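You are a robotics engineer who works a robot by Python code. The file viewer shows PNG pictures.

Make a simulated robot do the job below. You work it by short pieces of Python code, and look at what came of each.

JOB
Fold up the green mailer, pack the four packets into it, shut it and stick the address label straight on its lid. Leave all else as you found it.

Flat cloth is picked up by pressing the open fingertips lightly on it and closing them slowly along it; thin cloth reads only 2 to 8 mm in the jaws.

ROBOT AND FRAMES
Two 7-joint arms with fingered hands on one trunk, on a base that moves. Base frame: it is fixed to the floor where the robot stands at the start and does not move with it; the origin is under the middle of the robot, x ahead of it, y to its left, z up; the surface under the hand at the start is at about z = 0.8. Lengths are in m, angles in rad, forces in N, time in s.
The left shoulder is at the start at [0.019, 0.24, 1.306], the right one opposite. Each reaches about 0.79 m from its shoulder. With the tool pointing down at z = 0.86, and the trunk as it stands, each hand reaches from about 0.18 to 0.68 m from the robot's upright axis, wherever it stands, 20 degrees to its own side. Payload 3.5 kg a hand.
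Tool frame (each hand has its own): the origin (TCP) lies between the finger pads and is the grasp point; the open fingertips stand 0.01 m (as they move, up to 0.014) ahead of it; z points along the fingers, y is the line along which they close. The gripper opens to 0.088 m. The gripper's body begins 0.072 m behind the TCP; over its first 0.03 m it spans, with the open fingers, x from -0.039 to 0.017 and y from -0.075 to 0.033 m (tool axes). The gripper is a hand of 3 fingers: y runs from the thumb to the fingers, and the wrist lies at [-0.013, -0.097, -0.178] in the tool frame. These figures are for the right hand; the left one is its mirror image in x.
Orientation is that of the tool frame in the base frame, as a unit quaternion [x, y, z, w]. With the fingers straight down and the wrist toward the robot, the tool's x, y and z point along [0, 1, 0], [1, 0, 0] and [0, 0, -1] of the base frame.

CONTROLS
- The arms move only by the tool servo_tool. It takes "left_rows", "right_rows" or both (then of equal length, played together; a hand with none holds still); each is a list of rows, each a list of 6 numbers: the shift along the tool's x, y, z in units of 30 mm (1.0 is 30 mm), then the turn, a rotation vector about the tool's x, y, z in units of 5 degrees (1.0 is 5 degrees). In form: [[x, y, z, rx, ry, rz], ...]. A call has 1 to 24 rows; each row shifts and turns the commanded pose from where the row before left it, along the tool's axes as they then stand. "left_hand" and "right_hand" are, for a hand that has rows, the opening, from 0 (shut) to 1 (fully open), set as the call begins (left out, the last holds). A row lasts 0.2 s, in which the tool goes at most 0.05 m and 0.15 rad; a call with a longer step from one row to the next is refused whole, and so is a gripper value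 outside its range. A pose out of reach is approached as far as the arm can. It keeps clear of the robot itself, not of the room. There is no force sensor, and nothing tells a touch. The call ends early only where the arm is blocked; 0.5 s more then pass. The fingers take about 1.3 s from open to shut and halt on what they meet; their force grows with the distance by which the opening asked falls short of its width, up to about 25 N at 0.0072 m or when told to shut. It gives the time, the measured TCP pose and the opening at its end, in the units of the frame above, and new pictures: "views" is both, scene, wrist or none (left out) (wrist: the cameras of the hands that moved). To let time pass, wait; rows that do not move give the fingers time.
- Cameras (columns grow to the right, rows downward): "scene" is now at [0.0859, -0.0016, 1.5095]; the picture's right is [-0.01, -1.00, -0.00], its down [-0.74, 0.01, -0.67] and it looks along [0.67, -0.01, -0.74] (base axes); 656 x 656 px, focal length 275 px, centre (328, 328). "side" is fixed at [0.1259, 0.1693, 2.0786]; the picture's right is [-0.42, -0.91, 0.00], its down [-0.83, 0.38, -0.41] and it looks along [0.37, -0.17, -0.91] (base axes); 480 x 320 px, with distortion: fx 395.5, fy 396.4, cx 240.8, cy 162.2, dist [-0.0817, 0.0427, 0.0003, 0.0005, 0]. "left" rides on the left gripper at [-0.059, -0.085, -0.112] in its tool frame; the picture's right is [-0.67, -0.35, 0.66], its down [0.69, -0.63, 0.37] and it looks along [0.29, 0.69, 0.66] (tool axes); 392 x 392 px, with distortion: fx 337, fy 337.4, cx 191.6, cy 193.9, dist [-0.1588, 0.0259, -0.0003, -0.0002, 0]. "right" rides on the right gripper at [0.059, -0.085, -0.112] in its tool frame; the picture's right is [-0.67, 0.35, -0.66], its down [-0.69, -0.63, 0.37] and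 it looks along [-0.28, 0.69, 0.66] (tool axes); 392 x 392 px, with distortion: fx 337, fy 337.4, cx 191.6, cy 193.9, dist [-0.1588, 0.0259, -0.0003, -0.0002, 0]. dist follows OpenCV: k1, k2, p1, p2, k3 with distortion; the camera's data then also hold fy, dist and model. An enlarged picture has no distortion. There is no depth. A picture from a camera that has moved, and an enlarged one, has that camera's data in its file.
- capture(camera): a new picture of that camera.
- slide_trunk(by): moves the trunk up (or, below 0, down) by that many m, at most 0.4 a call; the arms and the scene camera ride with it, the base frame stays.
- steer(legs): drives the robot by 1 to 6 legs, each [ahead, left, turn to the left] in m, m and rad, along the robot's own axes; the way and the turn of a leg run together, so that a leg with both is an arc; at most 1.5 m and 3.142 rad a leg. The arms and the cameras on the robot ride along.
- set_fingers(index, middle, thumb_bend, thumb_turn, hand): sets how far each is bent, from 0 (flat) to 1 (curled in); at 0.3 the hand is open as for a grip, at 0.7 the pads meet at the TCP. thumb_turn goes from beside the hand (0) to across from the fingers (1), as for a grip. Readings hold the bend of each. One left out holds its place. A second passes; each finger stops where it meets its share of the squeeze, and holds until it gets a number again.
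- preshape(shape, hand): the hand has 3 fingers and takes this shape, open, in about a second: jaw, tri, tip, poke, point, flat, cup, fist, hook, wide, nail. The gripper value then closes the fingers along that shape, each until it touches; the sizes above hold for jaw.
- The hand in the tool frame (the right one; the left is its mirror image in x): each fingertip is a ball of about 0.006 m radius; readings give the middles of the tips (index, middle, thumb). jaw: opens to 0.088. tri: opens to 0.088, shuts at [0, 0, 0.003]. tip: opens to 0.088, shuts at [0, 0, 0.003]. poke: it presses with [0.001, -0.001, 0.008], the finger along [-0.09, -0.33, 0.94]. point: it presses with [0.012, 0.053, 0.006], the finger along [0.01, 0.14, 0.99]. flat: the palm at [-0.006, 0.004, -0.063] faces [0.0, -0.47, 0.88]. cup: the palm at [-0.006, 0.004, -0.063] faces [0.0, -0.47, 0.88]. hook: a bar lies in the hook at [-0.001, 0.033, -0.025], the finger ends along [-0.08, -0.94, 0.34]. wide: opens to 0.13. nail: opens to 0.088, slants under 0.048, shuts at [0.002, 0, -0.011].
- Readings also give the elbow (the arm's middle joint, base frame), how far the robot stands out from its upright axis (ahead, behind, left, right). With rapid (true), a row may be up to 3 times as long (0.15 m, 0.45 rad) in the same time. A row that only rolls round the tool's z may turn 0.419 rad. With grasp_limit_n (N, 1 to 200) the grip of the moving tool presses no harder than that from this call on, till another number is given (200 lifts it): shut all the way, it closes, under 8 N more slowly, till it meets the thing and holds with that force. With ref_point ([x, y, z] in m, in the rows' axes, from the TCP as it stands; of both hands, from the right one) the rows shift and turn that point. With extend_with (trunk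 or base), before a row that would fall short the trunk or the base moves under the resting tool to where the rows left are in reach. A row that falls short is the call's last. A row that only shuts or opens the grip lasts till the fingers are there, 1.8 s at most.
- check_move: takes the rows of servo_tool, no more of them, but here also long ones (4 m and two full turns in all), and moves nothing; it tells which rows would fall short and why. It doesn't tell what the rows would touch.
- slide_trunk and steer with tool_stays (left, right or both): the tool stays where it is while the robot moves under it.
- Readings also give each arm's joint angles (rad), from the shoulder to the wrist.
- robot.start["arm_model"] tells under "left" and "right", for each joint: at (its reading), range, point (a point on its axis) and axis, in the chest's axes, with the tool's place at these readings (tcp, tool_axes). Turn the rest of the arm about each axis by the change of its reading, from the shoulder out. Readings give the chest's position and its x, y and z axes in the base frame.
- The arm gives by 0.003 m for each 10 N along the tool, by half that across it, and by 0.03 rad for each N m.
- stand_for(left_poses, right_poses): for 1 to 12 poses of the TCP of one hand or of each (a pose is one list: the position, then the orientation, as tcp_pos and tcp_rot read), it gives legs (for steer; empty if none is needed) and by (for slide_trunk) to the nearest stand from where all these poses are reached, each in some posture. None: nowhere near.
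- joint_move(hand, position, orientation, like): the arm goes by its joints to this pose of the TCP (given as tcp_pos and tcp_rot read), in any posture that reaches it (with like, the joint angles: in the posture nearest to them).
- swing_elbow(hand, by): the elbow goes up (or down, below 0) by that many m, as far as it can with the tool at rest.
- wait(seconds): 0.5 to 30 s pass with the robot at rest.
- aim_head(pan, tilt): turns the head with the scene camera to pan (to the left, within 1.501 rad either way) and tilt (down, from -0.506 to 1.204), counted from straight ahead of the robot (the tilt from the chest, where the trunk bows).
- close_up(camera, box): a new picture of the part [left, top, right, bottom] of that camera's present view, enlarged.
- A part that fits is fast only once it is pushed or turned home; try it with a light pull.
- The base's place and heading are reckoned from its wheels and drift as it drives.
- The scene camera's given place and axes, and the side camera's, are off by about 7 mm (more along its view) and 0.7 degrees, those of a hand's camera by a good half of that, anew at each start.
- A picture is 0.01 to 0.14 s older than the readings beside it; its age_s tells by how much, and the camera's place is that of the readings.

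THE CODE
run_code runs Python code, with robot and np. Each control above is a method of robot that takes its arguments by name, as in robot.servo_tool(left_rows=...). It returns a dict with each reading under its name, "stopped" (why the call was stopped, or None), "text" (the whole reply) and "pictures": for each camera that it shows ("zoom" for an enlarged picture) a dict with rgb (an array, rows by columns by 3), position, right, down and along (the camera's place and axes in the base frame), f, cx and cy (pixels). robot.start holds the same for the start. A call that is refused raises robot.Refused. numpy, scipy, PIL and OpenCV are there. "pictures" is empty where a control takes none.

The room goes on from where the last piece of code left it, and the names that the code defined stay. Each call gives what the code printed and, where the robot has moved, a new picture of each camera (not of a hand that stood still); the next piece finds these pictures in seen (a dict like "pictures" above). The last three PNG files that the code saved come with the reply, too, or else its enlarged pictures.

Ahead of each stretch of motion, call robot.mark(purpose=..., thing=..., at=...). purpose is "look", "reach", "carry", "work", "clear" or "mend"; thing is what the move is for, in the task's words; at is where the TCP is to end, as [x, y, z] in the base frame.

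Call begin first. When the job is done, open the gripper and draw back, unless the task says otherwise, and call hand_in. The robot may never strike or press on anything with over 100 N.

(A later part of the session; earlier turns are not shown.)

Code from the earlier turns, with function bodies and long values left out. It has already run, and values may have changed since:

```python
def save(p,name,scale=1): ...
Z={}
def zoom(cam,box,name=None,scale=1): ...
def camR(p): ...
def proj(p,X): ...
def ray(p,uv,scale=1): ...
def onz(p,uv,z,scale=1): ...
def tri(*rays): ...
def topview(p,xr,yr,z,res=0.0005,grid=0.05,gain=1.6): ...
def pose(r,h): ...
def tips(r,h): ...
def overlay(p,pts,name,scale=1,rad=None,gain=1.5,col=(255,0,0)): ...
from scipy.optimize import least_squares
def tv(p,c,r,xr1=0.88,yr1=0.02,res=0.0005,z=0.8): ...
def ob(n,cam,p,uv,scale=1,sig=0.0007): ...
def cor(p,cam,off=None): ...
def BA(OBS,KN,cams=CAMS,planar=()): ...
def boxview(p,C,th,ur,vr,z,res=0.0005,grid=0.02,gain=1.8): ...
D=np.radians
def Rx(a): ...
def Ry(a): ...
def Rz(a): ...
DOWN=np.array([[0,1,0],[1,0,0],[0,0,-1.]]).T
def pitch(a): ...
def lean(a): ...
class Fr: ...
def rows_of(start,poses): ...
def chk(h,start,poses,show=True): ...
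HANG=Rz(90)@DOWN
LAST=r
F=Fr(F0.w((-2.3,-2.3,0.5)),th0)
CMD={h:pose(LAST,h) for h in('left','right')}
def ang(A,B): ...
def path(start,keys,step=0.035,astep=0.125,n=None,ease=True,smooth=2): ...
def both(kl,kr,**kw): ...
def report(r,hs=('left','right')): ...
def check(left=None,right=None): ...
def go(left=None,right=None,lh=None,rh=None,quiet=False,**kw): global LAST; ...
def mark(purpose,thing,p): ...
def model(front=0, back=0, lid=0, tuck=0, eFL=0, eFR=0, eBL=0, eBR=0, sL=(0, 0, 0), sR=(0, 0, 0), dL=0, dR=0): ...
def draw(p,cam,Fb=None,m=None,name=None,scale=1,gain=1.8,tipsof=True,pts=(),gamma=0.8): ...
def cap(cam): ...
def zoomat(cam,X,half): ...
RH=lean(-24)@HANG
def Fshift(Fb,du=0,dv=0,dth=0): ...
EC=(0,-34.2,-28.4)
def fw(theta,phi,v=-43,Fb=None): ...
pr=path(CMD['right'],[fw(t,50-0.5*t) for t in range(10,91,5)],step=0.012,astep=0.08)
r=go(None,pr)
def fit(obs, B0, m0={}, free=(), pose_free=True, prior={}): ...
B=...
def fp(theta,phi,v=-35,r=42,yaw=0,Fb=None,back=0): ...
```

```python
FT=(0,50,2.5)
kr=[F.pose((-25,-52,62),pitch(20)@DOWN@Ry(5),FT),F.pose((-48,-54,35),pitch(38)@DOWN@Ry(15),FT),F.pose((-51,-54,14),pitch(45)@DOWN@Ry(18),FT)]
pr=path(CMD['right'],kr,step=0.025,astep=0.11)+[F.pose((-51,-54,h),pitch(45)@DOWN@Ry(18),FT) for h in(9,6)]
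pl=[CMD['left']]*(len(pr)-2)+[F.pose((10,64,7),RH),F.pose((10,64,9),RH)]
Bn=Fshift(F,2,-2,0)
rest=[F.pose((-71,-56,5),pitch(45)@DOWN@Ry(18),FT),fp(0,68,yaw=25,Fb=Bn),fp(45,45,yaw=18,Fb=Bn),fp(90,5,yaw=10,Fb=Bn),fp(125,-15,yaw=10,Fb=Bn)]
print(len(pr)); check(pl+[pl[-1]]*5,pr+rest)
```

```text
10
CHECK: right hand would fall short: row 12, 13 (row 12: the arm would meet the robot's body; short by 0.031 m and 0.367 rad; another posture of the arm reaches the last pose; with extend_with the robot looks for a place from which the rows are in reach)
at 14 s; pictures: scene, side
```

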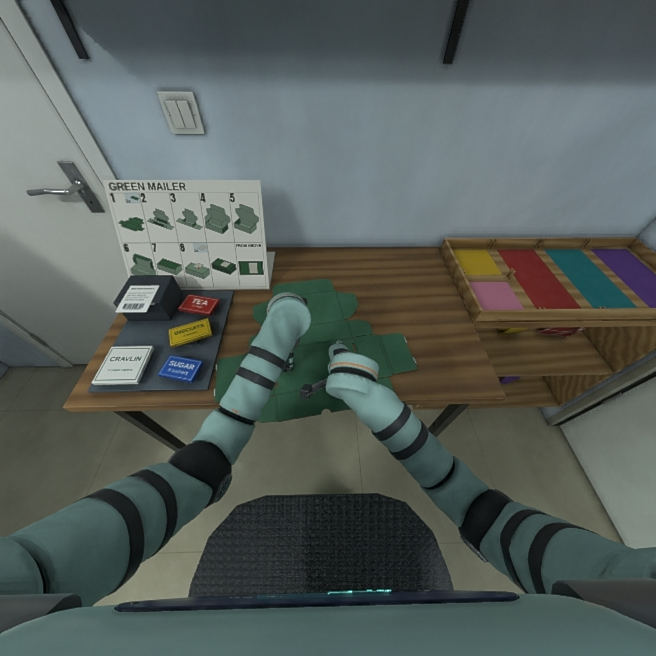

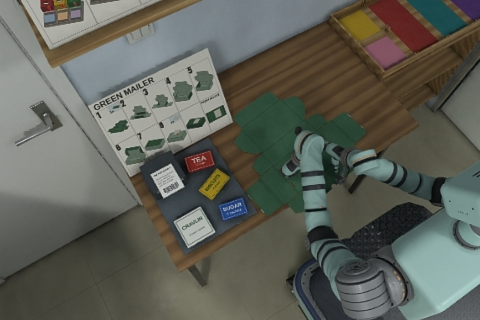

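```python
for phi in (55,60,65,70):
    for yaw in (18,28,36):
        print(phi,yaw,end=' ')
        check(None,pr+[F.pose((-71,-56,5),pitch(45)@DOWN@Ry(18),FT),fp(0,phi,v=-45,yaw=yaw,Fb=Bn),fp(20,phi-10,v=-45,yaw=yaw,Fb=Bn),fp(45,40,v=-45,yaw=18,Fb=Bn),fp(90,5,v=-45,yaw=10,Fb=Bn),fp(125,-15,v=-45,yaw=10,Fb=Bn)])
```

```text
55 18 CHECK: every row is in reach
55 28 CHECK: every row is in reach
55 36 CHECK: every row is in reach
60 18 CHECK: right hand would fall short: row 12 (row 12: the arm would meet the robot's body; short by 0.024 m and 0.209 rad; another posture of the arm reaches the last pose; with extend_with the robot looks for a place from which the rows are in reach)
60 28 CHECK: every row is in reach
60 36 CHECK: every row is in reach
65 18 CHECK: right hand would fall short: row 12, 13 (row 12: the arm would meet the robot's body; short by 0.027 m and 0.297 rad; another posture of the arm reaches the last pose; with extend_with the robot looks for a place from which the rows are in reach)
65 28 CHECK: right hand would fall short: row 12, 13 (row 12: the arm would meet the robot's body; short by 0.023 m and 0.262 rad; another posture of the arm reaches the last pose; with extend_with the robot looks for a place from which the rows are in reach)
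65 36 CHECK: right hand would fall short: row 12 (row 12: the arm would meet the robot's body; short by 0.012 m and 0.175 rad; another posture of the arm reaches the last pose; with extend_with the robot looks for a place from which the rows are in reach)
70 18 CHECK: right hand would fall short: row 12, 13 (row 12: the arm would meet the robot's body; short by 0.028 m and 0.401 rad; another posture of the arm reaches the last pose; with extend_with the robot looks for a place from which the rows are in reach)
70 28 CHECK: right hand would fall short: row 12, 13 (row 12: the arm would meet the robot's body; short by 0.026 m and 0.367 rad; another posture of the arm reaches the last pose; with extend_with the robot looks for a place from which the rows are in reach)
70 36 CHECK: right hand would fall short: row 12 (row 12: the arm would meet the robot's body; short by 0.019 m and 0.314 rad; another posture of the arm reaches the last pose; with extend_with the robot looks for a place from which the rows are in reach)
at 14 s; pictures: scene, side
```

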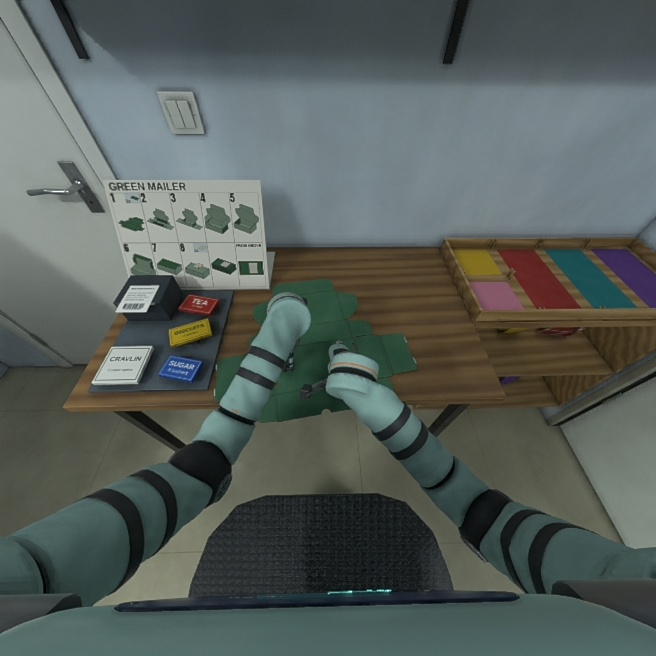

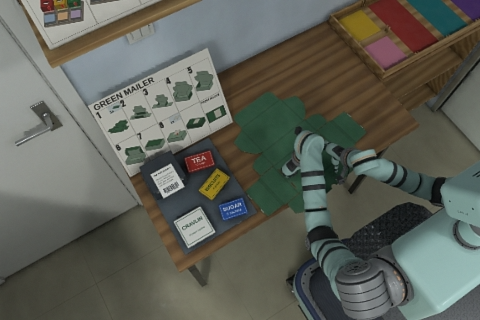

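```python
RD=pitch(45)@DOWN@Ry(20)
kr=[F.pose((-25,-52,62),pitch(20)@DOWN@Ry(5),FT),F.pose((-48,-54,35),pitch(38)@DOWN@Ry(15),FT),F.pose((-52,-54,14),RD,FT)]
pr=path(CMD['right'],kr,step=0.025,astep=0.11)+[F.pose((-52,-54,h),RD,FT) for h in(9,6)]
pl=[CMD['left']]*(len(pr)-2)+[F.pose((10,64,7),RH),F.pose((10,64,9),RH)]
mark('mend','green mailer: draw the blank back square',pr[-1])
r=go(pl,pr); print(r['right_fingertips'])
```

```text
left tcp [11.1 64.2 11.6] err [1.1 0.2 2.6] rot [-0.3  0.1  0.2] w 0.0 tips [[16.2, 61.1, 10.9], [2.0, 62.4, 9.0], [8.8, 63.5, 11.4]] elb [-256.  169.  149.]
right tcp [-89.5 -55.6 -25.3] err [-0.5 -0.7  2.4] rot [ 0.2 -0.2  0.2] w 0.0881 tips [[-53.8, -50.1, 11.0], [-48.9, -63.2, 8.8], [-123.9, -55.7, -61.4]] elb [-404. -364.  123.]
[[0.0052, 0.0509, 0.0017], [-0.0088, 0.0528, 0.0018], [-0.0004, -0.0499, 0.0009]]
at 16 s; pictures: scene, right, side
```

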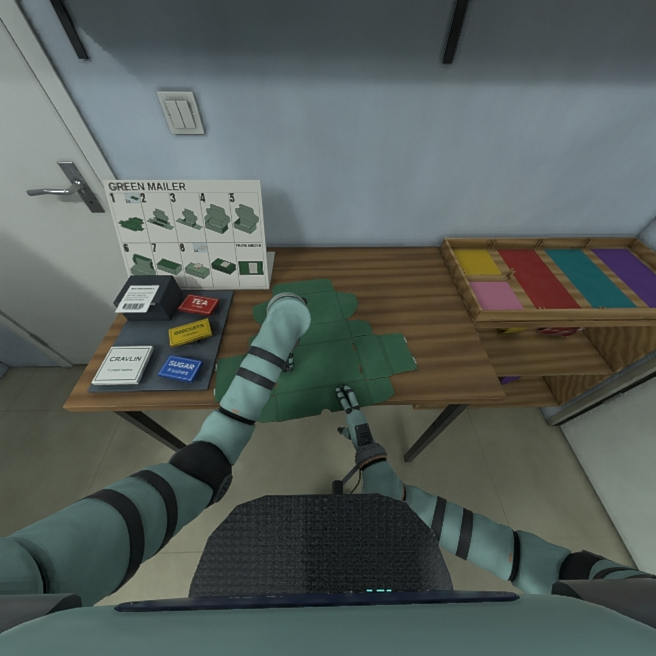

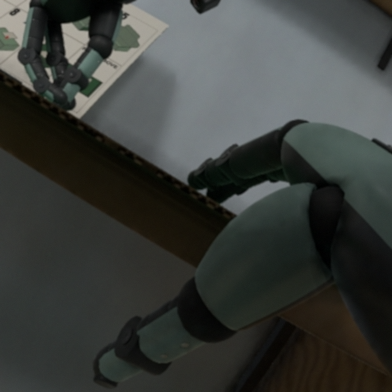

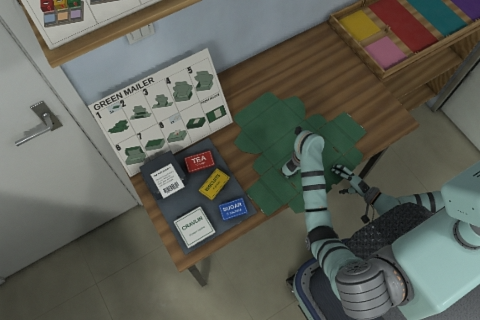

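```python
pr=[F.pose(p,RD,FT) for p in [(-52,-54,3),(-55,-54,2),(-61,-55,2),(-67,-56,2),(-72,-56.5,2)]]
mark('mend','green mailer: draw the blank back square',pr[-1])
r=go(None,pr); print(r['right_fingertips'])
F=Fr(F.w((0,0,1)),F.th); B=Fr([B.C[0],B.C[1],F.C[2]],B.th); Bn=Fshift(F,2,-2,0)
draw(zoomat('scene',F.w((40,0,0)),105),'scene',Bn,model(),'b',1.6);
```

```text
right tcp [-106.9  -57.1  -26.9] err [2.1 0.3 4.8] rot [ 0.1 -0.4  0.3] w 0.0822 tips [[-71.3, -51.5, 9.5], [-64.9, -64.7, 7.5], [-141.2, -57.2, -63.1]] elb [-417. -365.  125.]
[[0.0052, 0.0509, 0.0017], [-0.0092, 0.054, 0.0027], [-0.0004, -0.0499, 0.0009]]
at 18 s; pictures: scene, right, side, b.png
```

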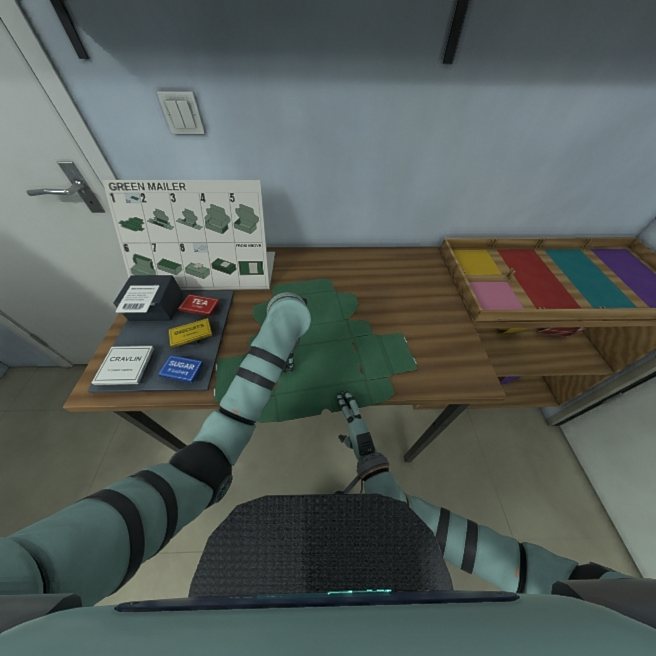

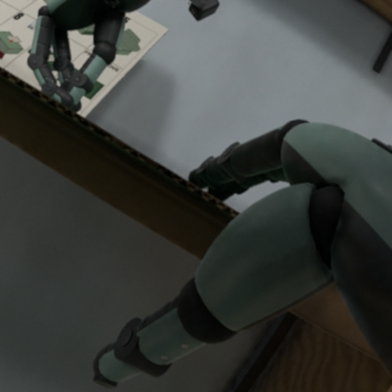

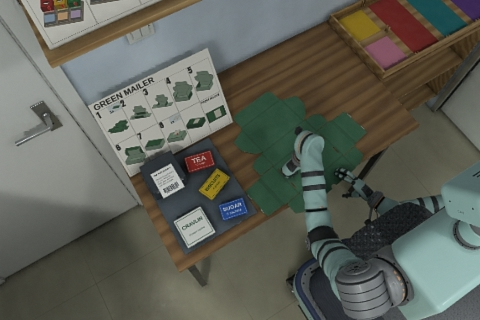

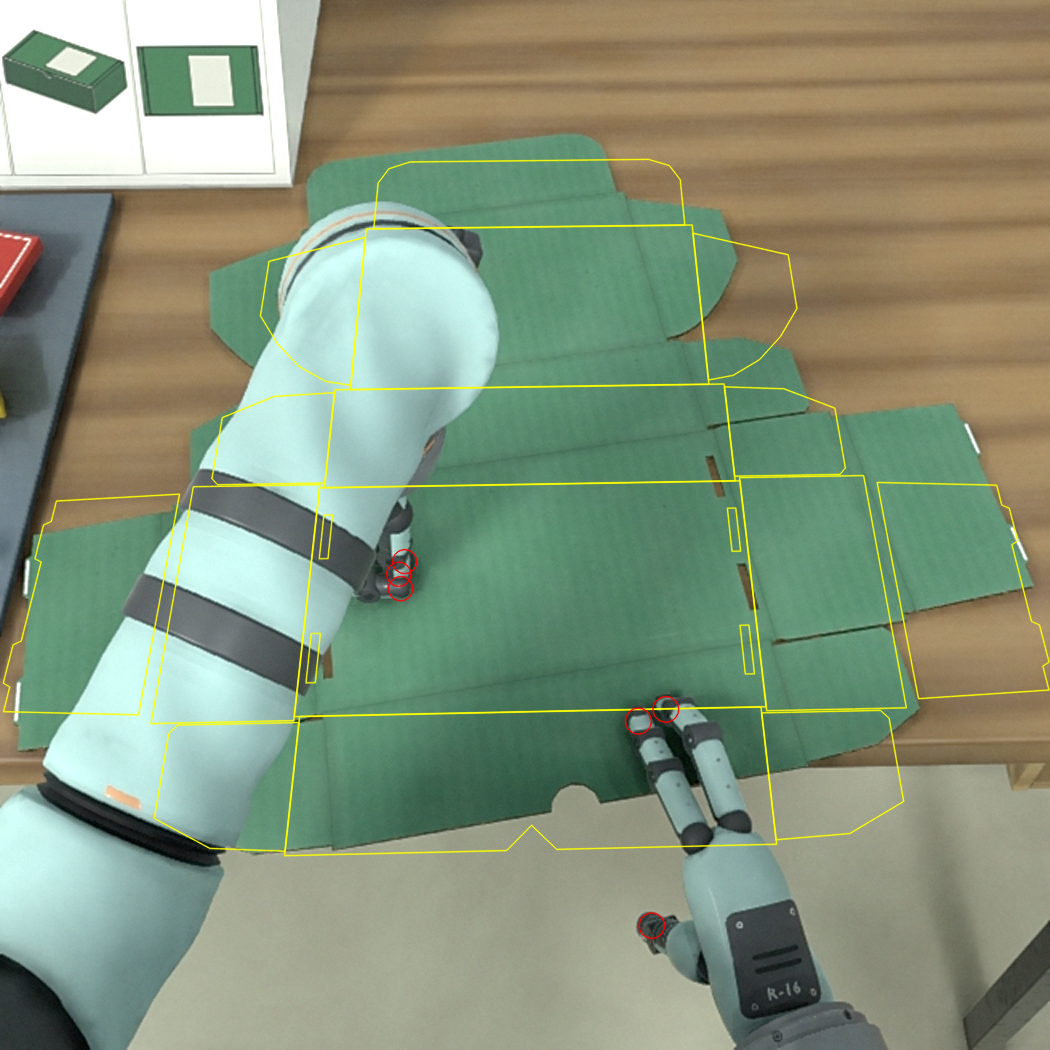

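```python
B,m=fit([('b',(715,476),'slot-11','c'),('b',(747,586),'slot-1-1','c'),('b',(953,404),'iR',2),('b',(1032,587),'iR',11),('b',(333,850),'front',5),('b',(552,811),'front',4),('b',(601,803),'front',2),('b',(624,193),'lid',1),('b',(210,272),'dL',5)],B,{'front':0},['front'])
Bn=Fshift(F,3,-2,0)
for phi,yaw in [(55,25),(55,32),(60,30),(60,36)]:
    g=fp(0,phi,v=29,r=50,yaw=yaw); print(phi,yaw,F.b(g[0]),g[1][:,2]@F.R)
    rel=lambda Fb,t,p,y: fp(t,p,v=29,r=50,yaw=y,Fb=Fb)
    rs=[F.pose((-75,-50,25),RD,FT),g,rel(Bn,0,phi,yaw),rel(Bn,0,phi,yaw),rel(Bn,20,phi-5,yaw),rel(Bn,45,40,yaw),rel(Bn,90,0,yaw),rel(Bn,125,-25,yaw)]
    RH2=lean(-30)@HANG
    ls=[CMD['left']]*2+[F.pose((5,75,25),RH2),F.pose((5,82,5),RH2)]
    check(ls,rs)
```

```text
box in F [19.6 -1.6  0. ] yaw 8.87 {'front': np.float64(-0.6)} res [[0.0, 0.1], [0.2, 0.6], [0.2, -0.5], [0.9, -0.4], [-0.0, -0.2], [-0.5, 0.2], [-0.9, -0.1], [-0.1, -0.8], [0.2, 0.8]]
55 25 [-98.8918   8.4434   1.8397] [ 0.6684  0.532  -0.5198]
CHECK: every row is in reach
55 32 [-98.7644   8.246    1.7728] [ 0.6047  0.6307 -0.4864]
CHECK: every row is in reach
60 30 [-98.8829   8.2881   1.666 ] [ 0.664   0.6096 -0.433 ]
CHECK: right hand would fall short: row 3, 4 (row 3: the arm would meet the robot's body; short by 0.012 m and 0.07 rad; another posture of the arm reaches the last pose; with extend_with the robot looks for a place from which the rows are in reach)
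60 36 [-98.7583   8.1299   1.609 ] [ 0.6017  0.6887 -0.4045]
CHECK: right hand would fall short: row 3, 4 (row 3: the arm would meet the robot's body; short by 0.006 m and 0.035 rad; another posture of the arm reaches the last pose; with extend_with the robot looks for a place from which the rows are in reach)
at 18 s; pictures: scene, side
```

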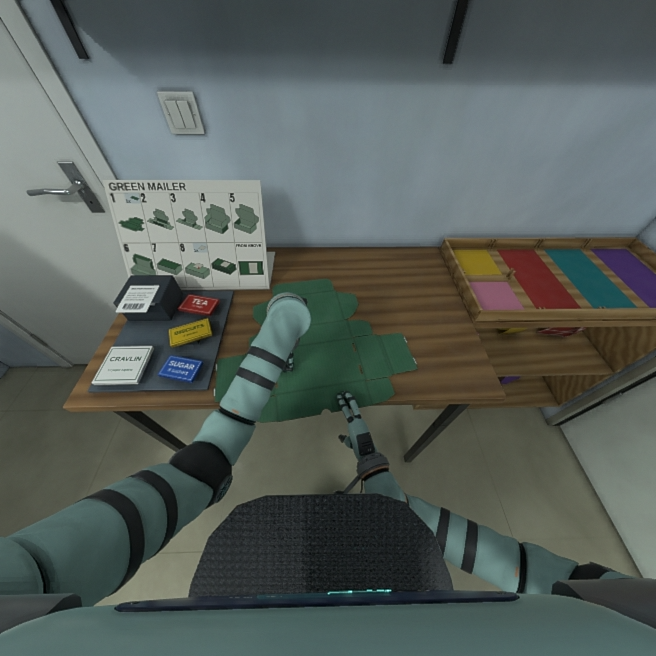

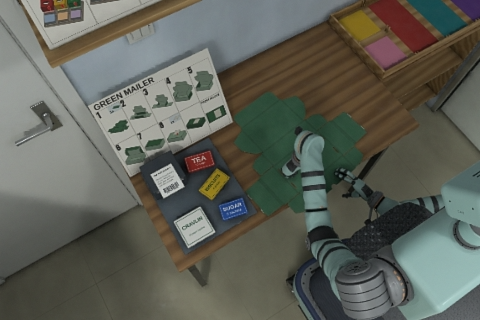

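```python
g=fp(0,60,v=30,r=50,yaw=30)
pr=path(CMD['right'],[F.pose((-108,-50,-5),pitch(50)@DOWN@Ry(24)),g],step=0.02,astep=0.08)
if check(None,pr):
    mark('reach','green mailer: front wall',g); r=go(None,pr,rh=0.35); print(r['right_fingertips'])
    draw(cap('right'),'right',B,model(),'a',2.5,3.5); draw(zoomat('scene',F.w((-60,0,0)),55),'scene',B,model(),'b',1.5)
```

```text
CHECK: every row is in reach
right tcp [-97.5   8.8   2.9] err [ 1.6 -0.5  1.2] rot [0.  0.1 0.1] w 0.032 tips [[-87.1, 16.5, 21.6], [-76.5, 5.7, 21.8], [-102.9, 9.5, -7.9]] elb [-346. -355.  128.]
[[0.005, 0.0219, 0.0034], [-0.0094, 0.0265, 0.0038], [0.0009, -0.012, 0.0015]]
at 20 s; pictures: scene, right, side, a.png, b.png
```

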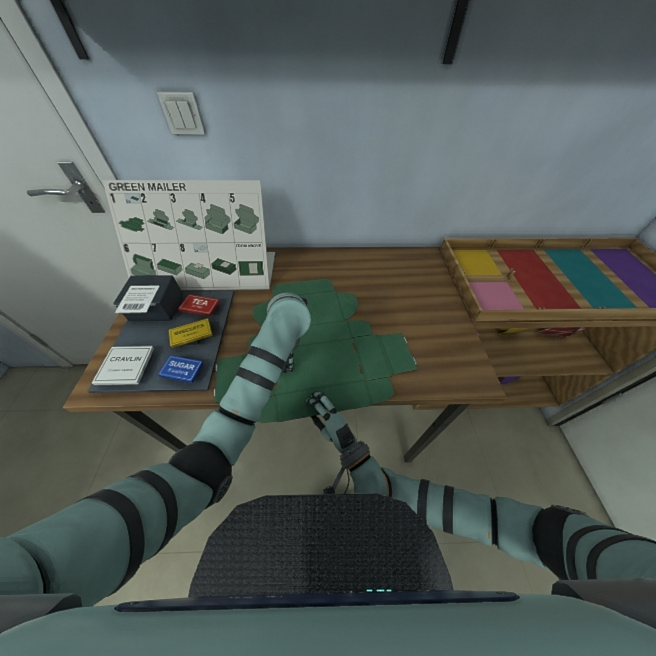

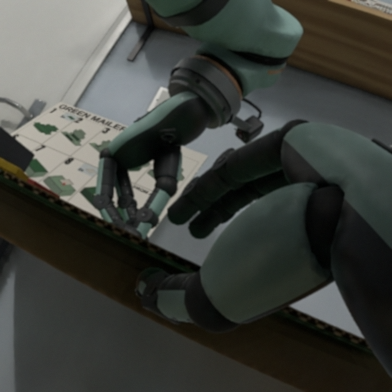

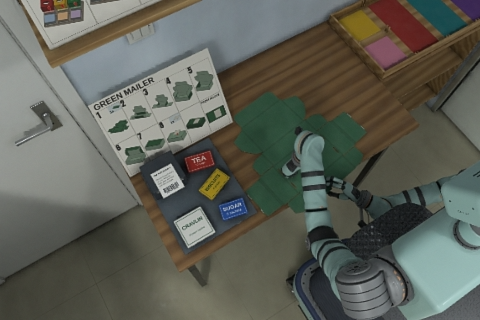

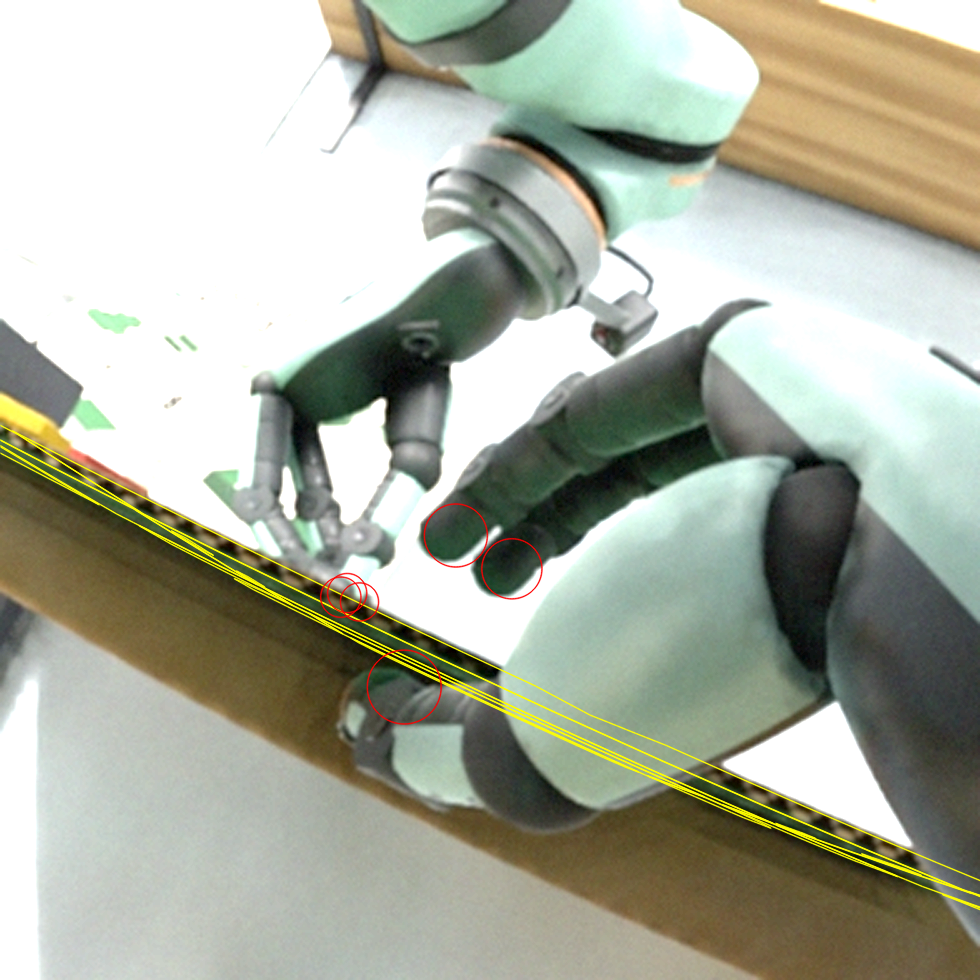

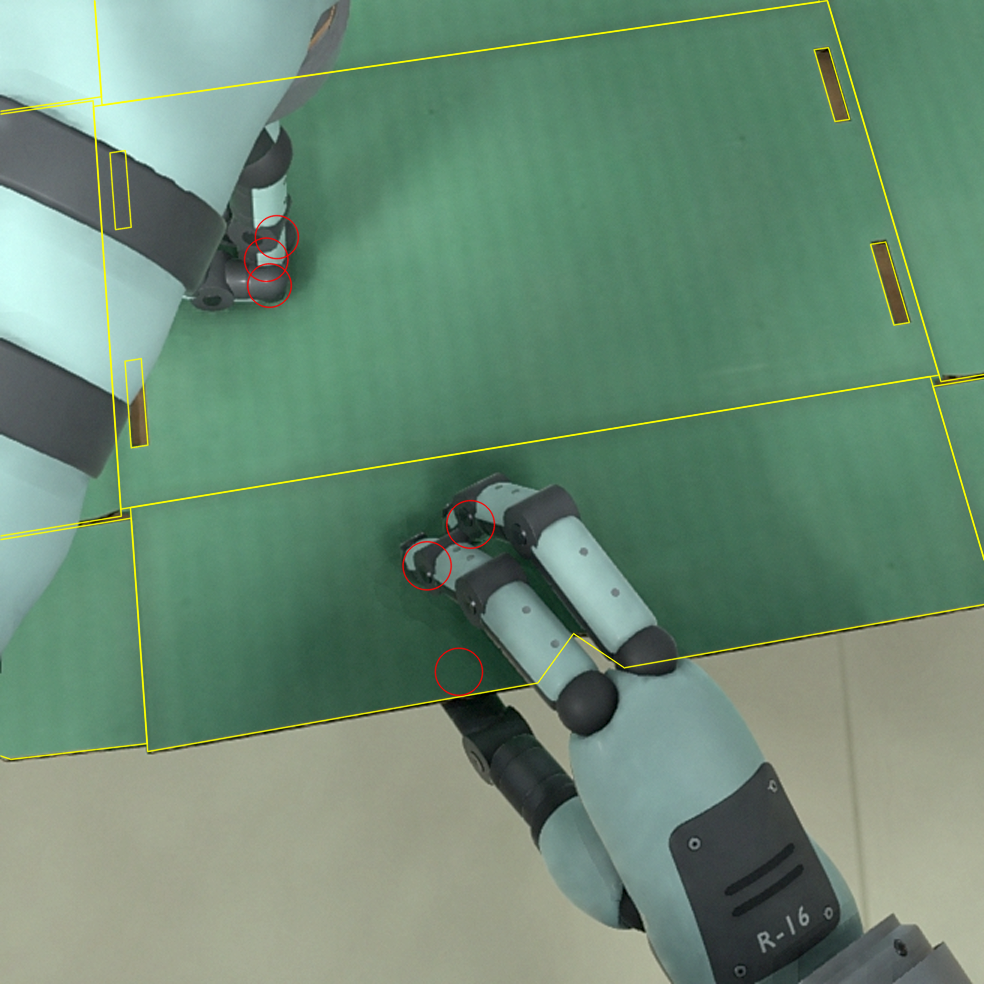

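```python
g=fp(0,60,v=30,r=46,yaw=30)
r=go(None,[g]*3,rh=0.0); print(r['right_fingertips'],r['t'])
draw(cap('right'),'right',B,model(),'a',2.5,3.5); draw(zoomat('scene',F.w((-60,0,0)),55),'scene',B,model(),'b',1.5);
```

```text
right tcp [-93.6  10.3   3.1] err [1.5 0.4 1.4] rot [-0.1  0.1  0.2] w 0.0075 tips [[-90.2, 16.9, 10.4], [-81.8, 6.3, 9.0], [-96.3, 10.7, -7.0]] elb [-349. -355.  126.]
[[0.0051, 0.0085, 0.0031], [-0.0084, 0.0106, 0.0028], [-0.0007, -0.01, 0.0029]] 20.9
at 21 s; pictures: scene, right, side, a.png, b.png
```

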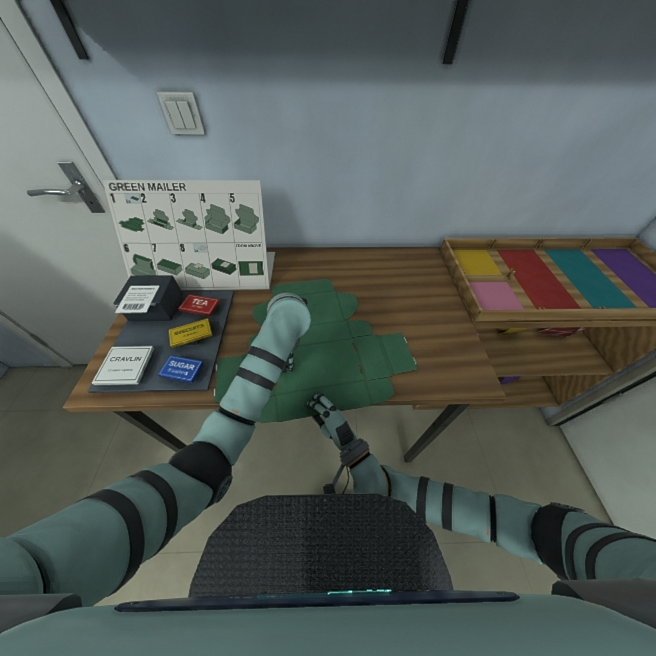

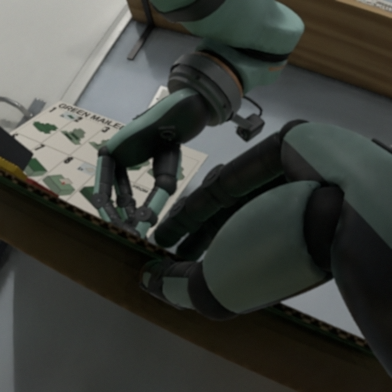

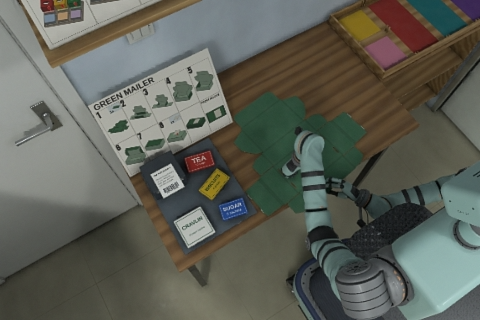

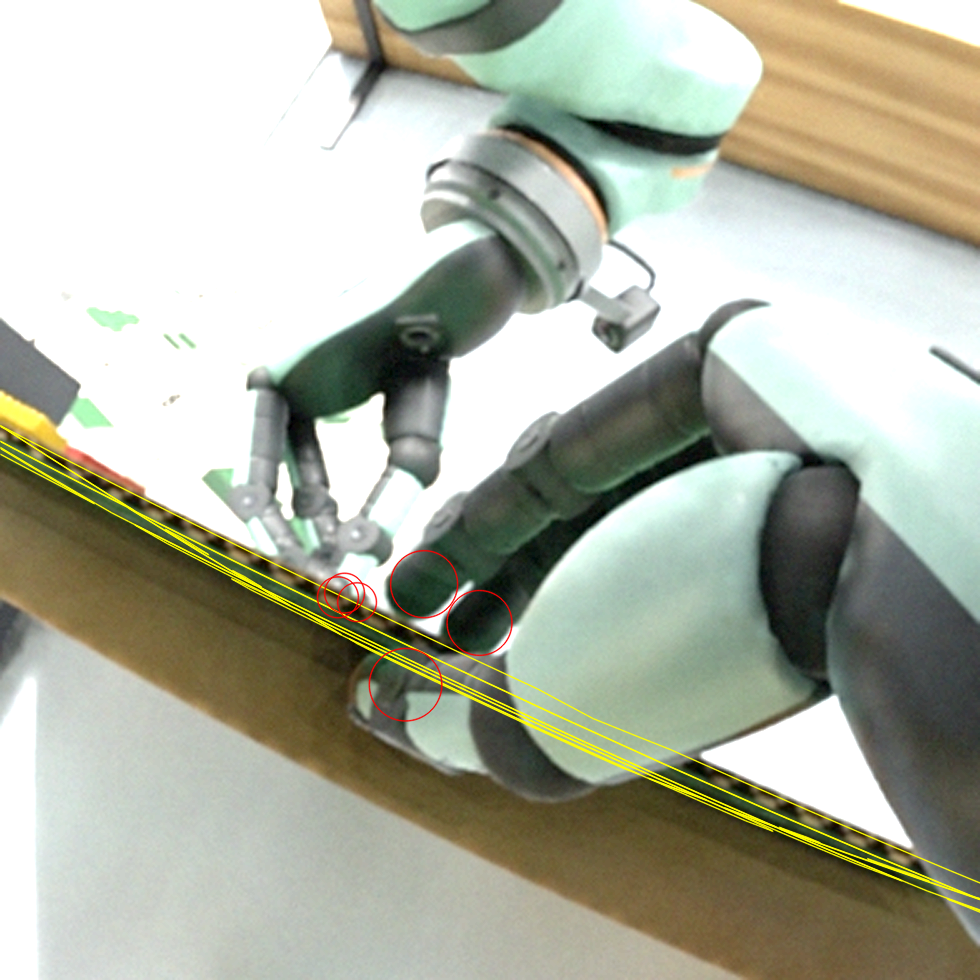

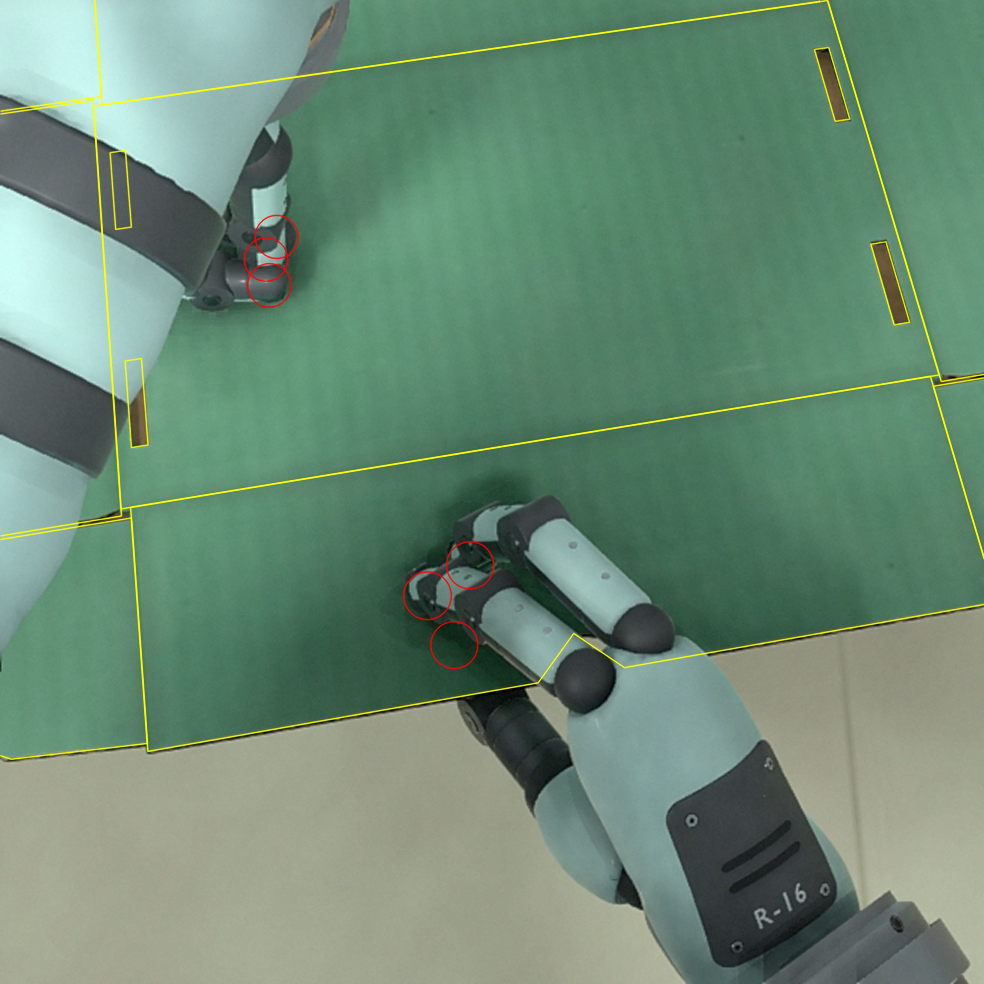

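```python
Bn=Fshift(F,3,-4,0)
g2=fp(0,55,v=30,r=46,yaw=30,Fb=Bn)
pr=[CMD['right']]*2+path(CMD['right'],[g2],step=0.007,astep=0.04)
pl=path(CMD['left'],[F.pose((10,64,22),RH),F.pose((6,76,20),RH2)],n=4); 
if check(pl,pr):
    mark('mend','green mailer: draw the blank back square',g2); r=go(pl,pr); print(r['right_fingertips'])
    draw(cap('right'),'right',Bn,model(),'a',2.5,3.5); draw(zoomat('scene',F.w((40,0,0)),105),'scene',Bn,model(),'b',1.6);
```

```text
CHECK: every row is in reach
left tcp [ 4.6 76.3 19. ] err [-1.4  0.3 -1. ] rot [-0.1 -0.1  0.1] w 0.0 tips [[8.8, 74.6, 18.4], [-5.0, 75.2, 17.2], [3.2, 77.4, 18.3]] elb [-263.  181.  142.]
right tcp [-108.3   23.4    7.1] err [ 0.1 -1.6  5.3] rot [ 0.3 -1.3  0. ] w 0.0049 tips [[-107.4, 29.5, 10.8], [-94.7, 16.6, 11.3], [-109.3, 22.2, 1.9]] elb [-386. -325.  111.]
[[0.0059, 0.0036, 0.002], [-0.0104, 0.0111, 0.0044], [-0.0021, -0.0049, 0.0012]]
at 23 s; pictures: scene, right, left, side, a.png, b.png
```

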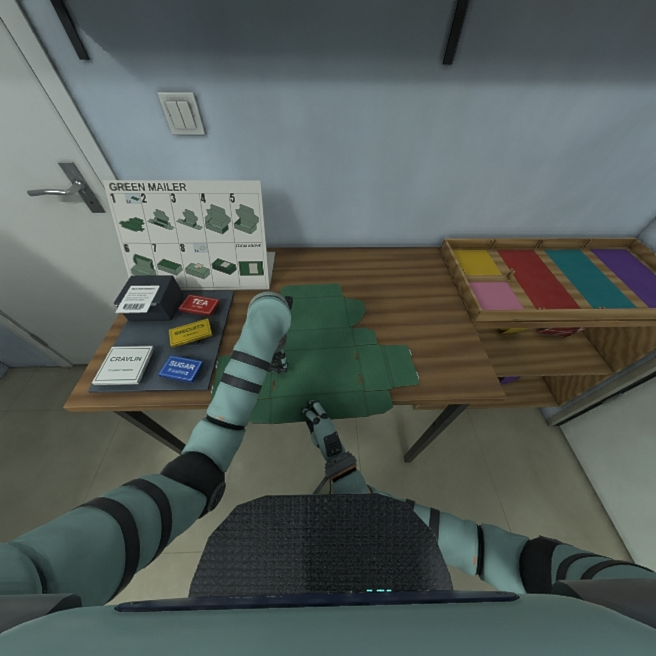

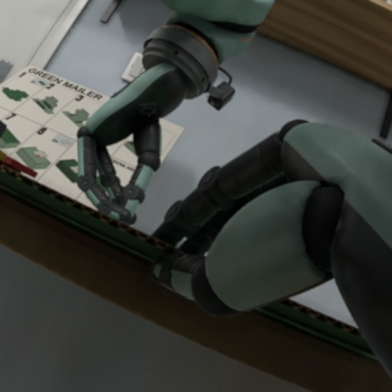

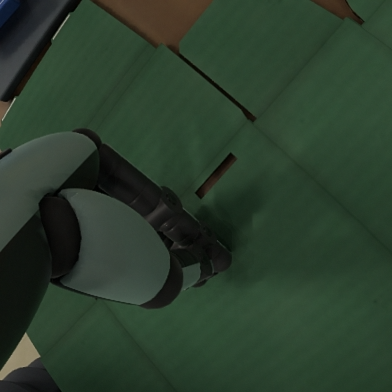

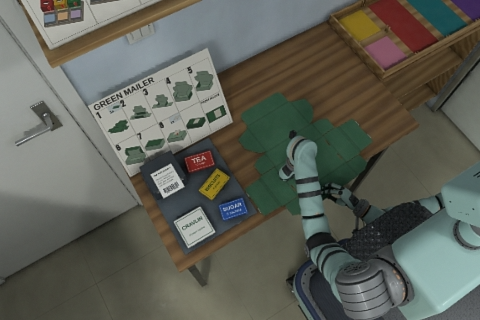

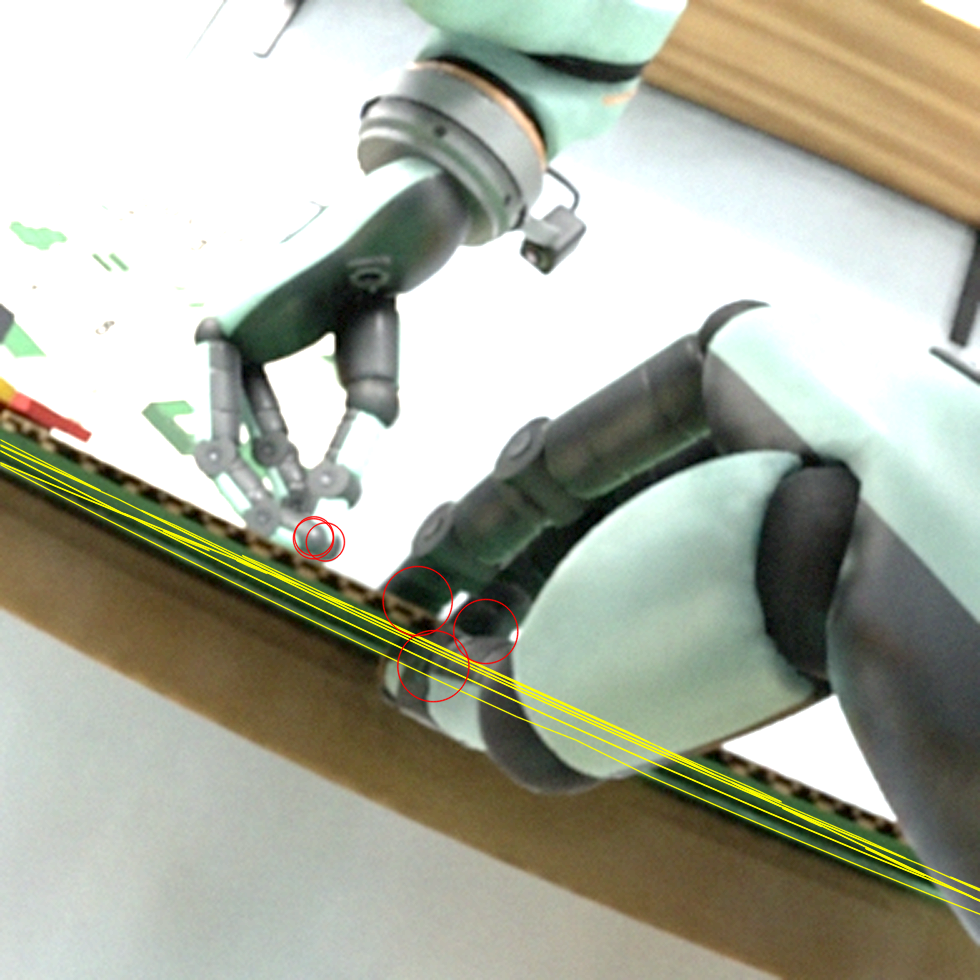

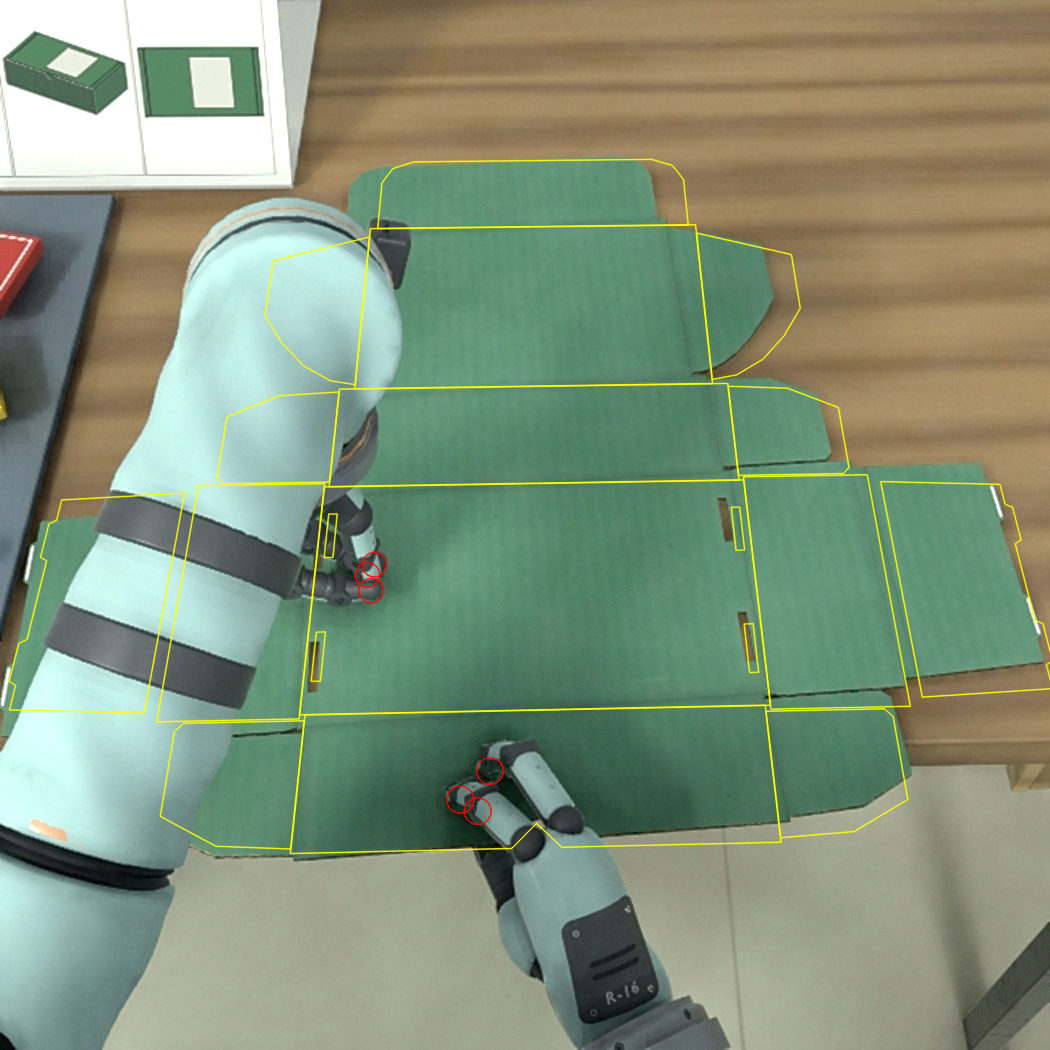

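```python
B,m=fit([('b',(726,519),'slot-11','c'),('b',(747,636),'slot-1-1','c'),('b',(982,464),'iR',2),('b',(1042,662),'iR',11),('b',(295,859),'front',5),('b',(789,821),'front',1),('b',(666,220),'lid',1),('b',(40,520),'iL',2),('b',(312,691),'slot1-1',(1,2,.5))],Bn,{'front':5},['front'])
print(B.b(tips(LAST,'right')),B.b(pose(LAST,'right')[0]))
pl=[F.pose((5,78,h),RH2) for h in (13,8,5,5)]
TP=[(20,54),(30,51),(40,45),(50,37),(60,28),(70,19),(80,10),(90,0),(100,-9),(110,-18),(120,-26),(126,-30)]
ks=[fp(t,p,v=33,r=47,yaw=30) for t,p in TP]
check(pl+[pl[-1]]*12,[CMD['right']]*4+ks)
```

```text
box in F [ 3.4 -0.1  0. ] yaw 3.1 {'front': np.float64(6.3)} res [[-0.3, -0.1], [-0.7, 0.3], [-0.7, -0.3], [0.7, 0.1], [-0.5, 0.0], [-0.5, 0.0], [0.1, -0.7], [1.7, 0.8], [0.1, 0.2]]
[[-108.9771   35.5476   10.8005]
 [ -97.0115   21.9724   11.2897]
 [-111.3344   28.3793    1.859 ]] [-110.2873   29.5176    7.1   ]
CHECK: every row is in reach
at 23 s; pictures: scene, side
```

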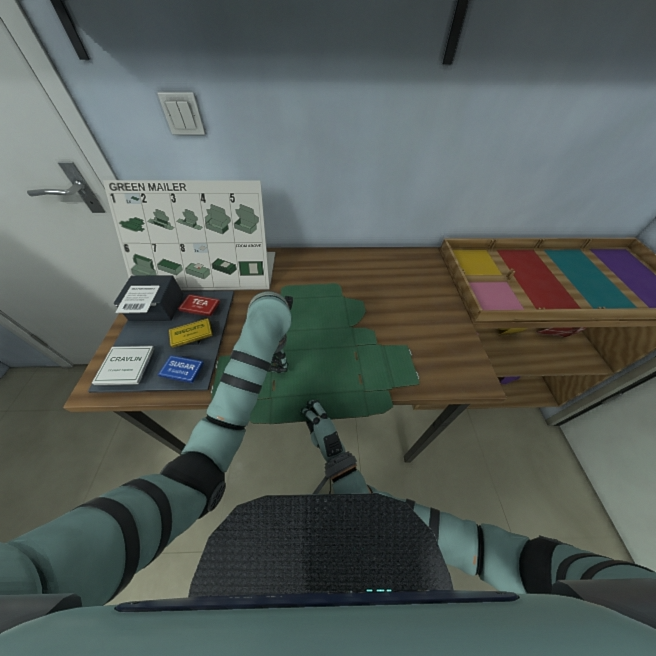

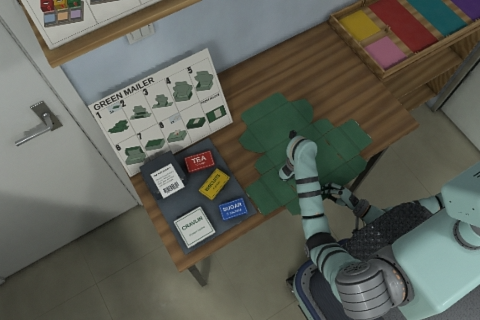

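```python
ks=[fp(t,p,v=31,r=45.5,yaw=27) for t,p in TP[:8]]
pr=[CMD['right']]*4+path(CMD['right'],ks,step=0.010,astep=0.10)
mark('work','green mailer: front wall',fp(126,-30,v=31,r=45.5,yaw=27))
r=go(pl,pr); print(r['right_fingertips'])
draw(cap('right'),'right',B,model(90),'a',2.5,2.5); draw(zoomat('scene',F.w((40,0,0)),105),'scene',B,model(90),'b',1.6);
```

```text
left tcp [ 7.4 78.9 11. ] err [2.4 0.9 6. ] rot [-0.1 -0.4  0.2] w 0.0 tips [[12.7, 76.0, 11.7], [-2.6, 77.6, 10.2], [5.3, 78.8, 11.1]] elb [-261.  193.  141.]
right tcp [-63.3  25.2  51.6] err [-1.1 -1.3  3.5] rot [0.2 0.1 0.2] w 0.0025 tips [[-61.3, 30.5, 52.1], [-59.8, 18.8, 47.4], [-69.3, 27.1, 50.7]] elb [-302. -311.  129.]
[[0.0048, 0.0023, 0.0019], [-0.0078, 0.0031, 0.0007], [0.0016, -0.0059, 0.0018]]
at 27 s; pictures: scene, right, left, side, a.png, b.png
```

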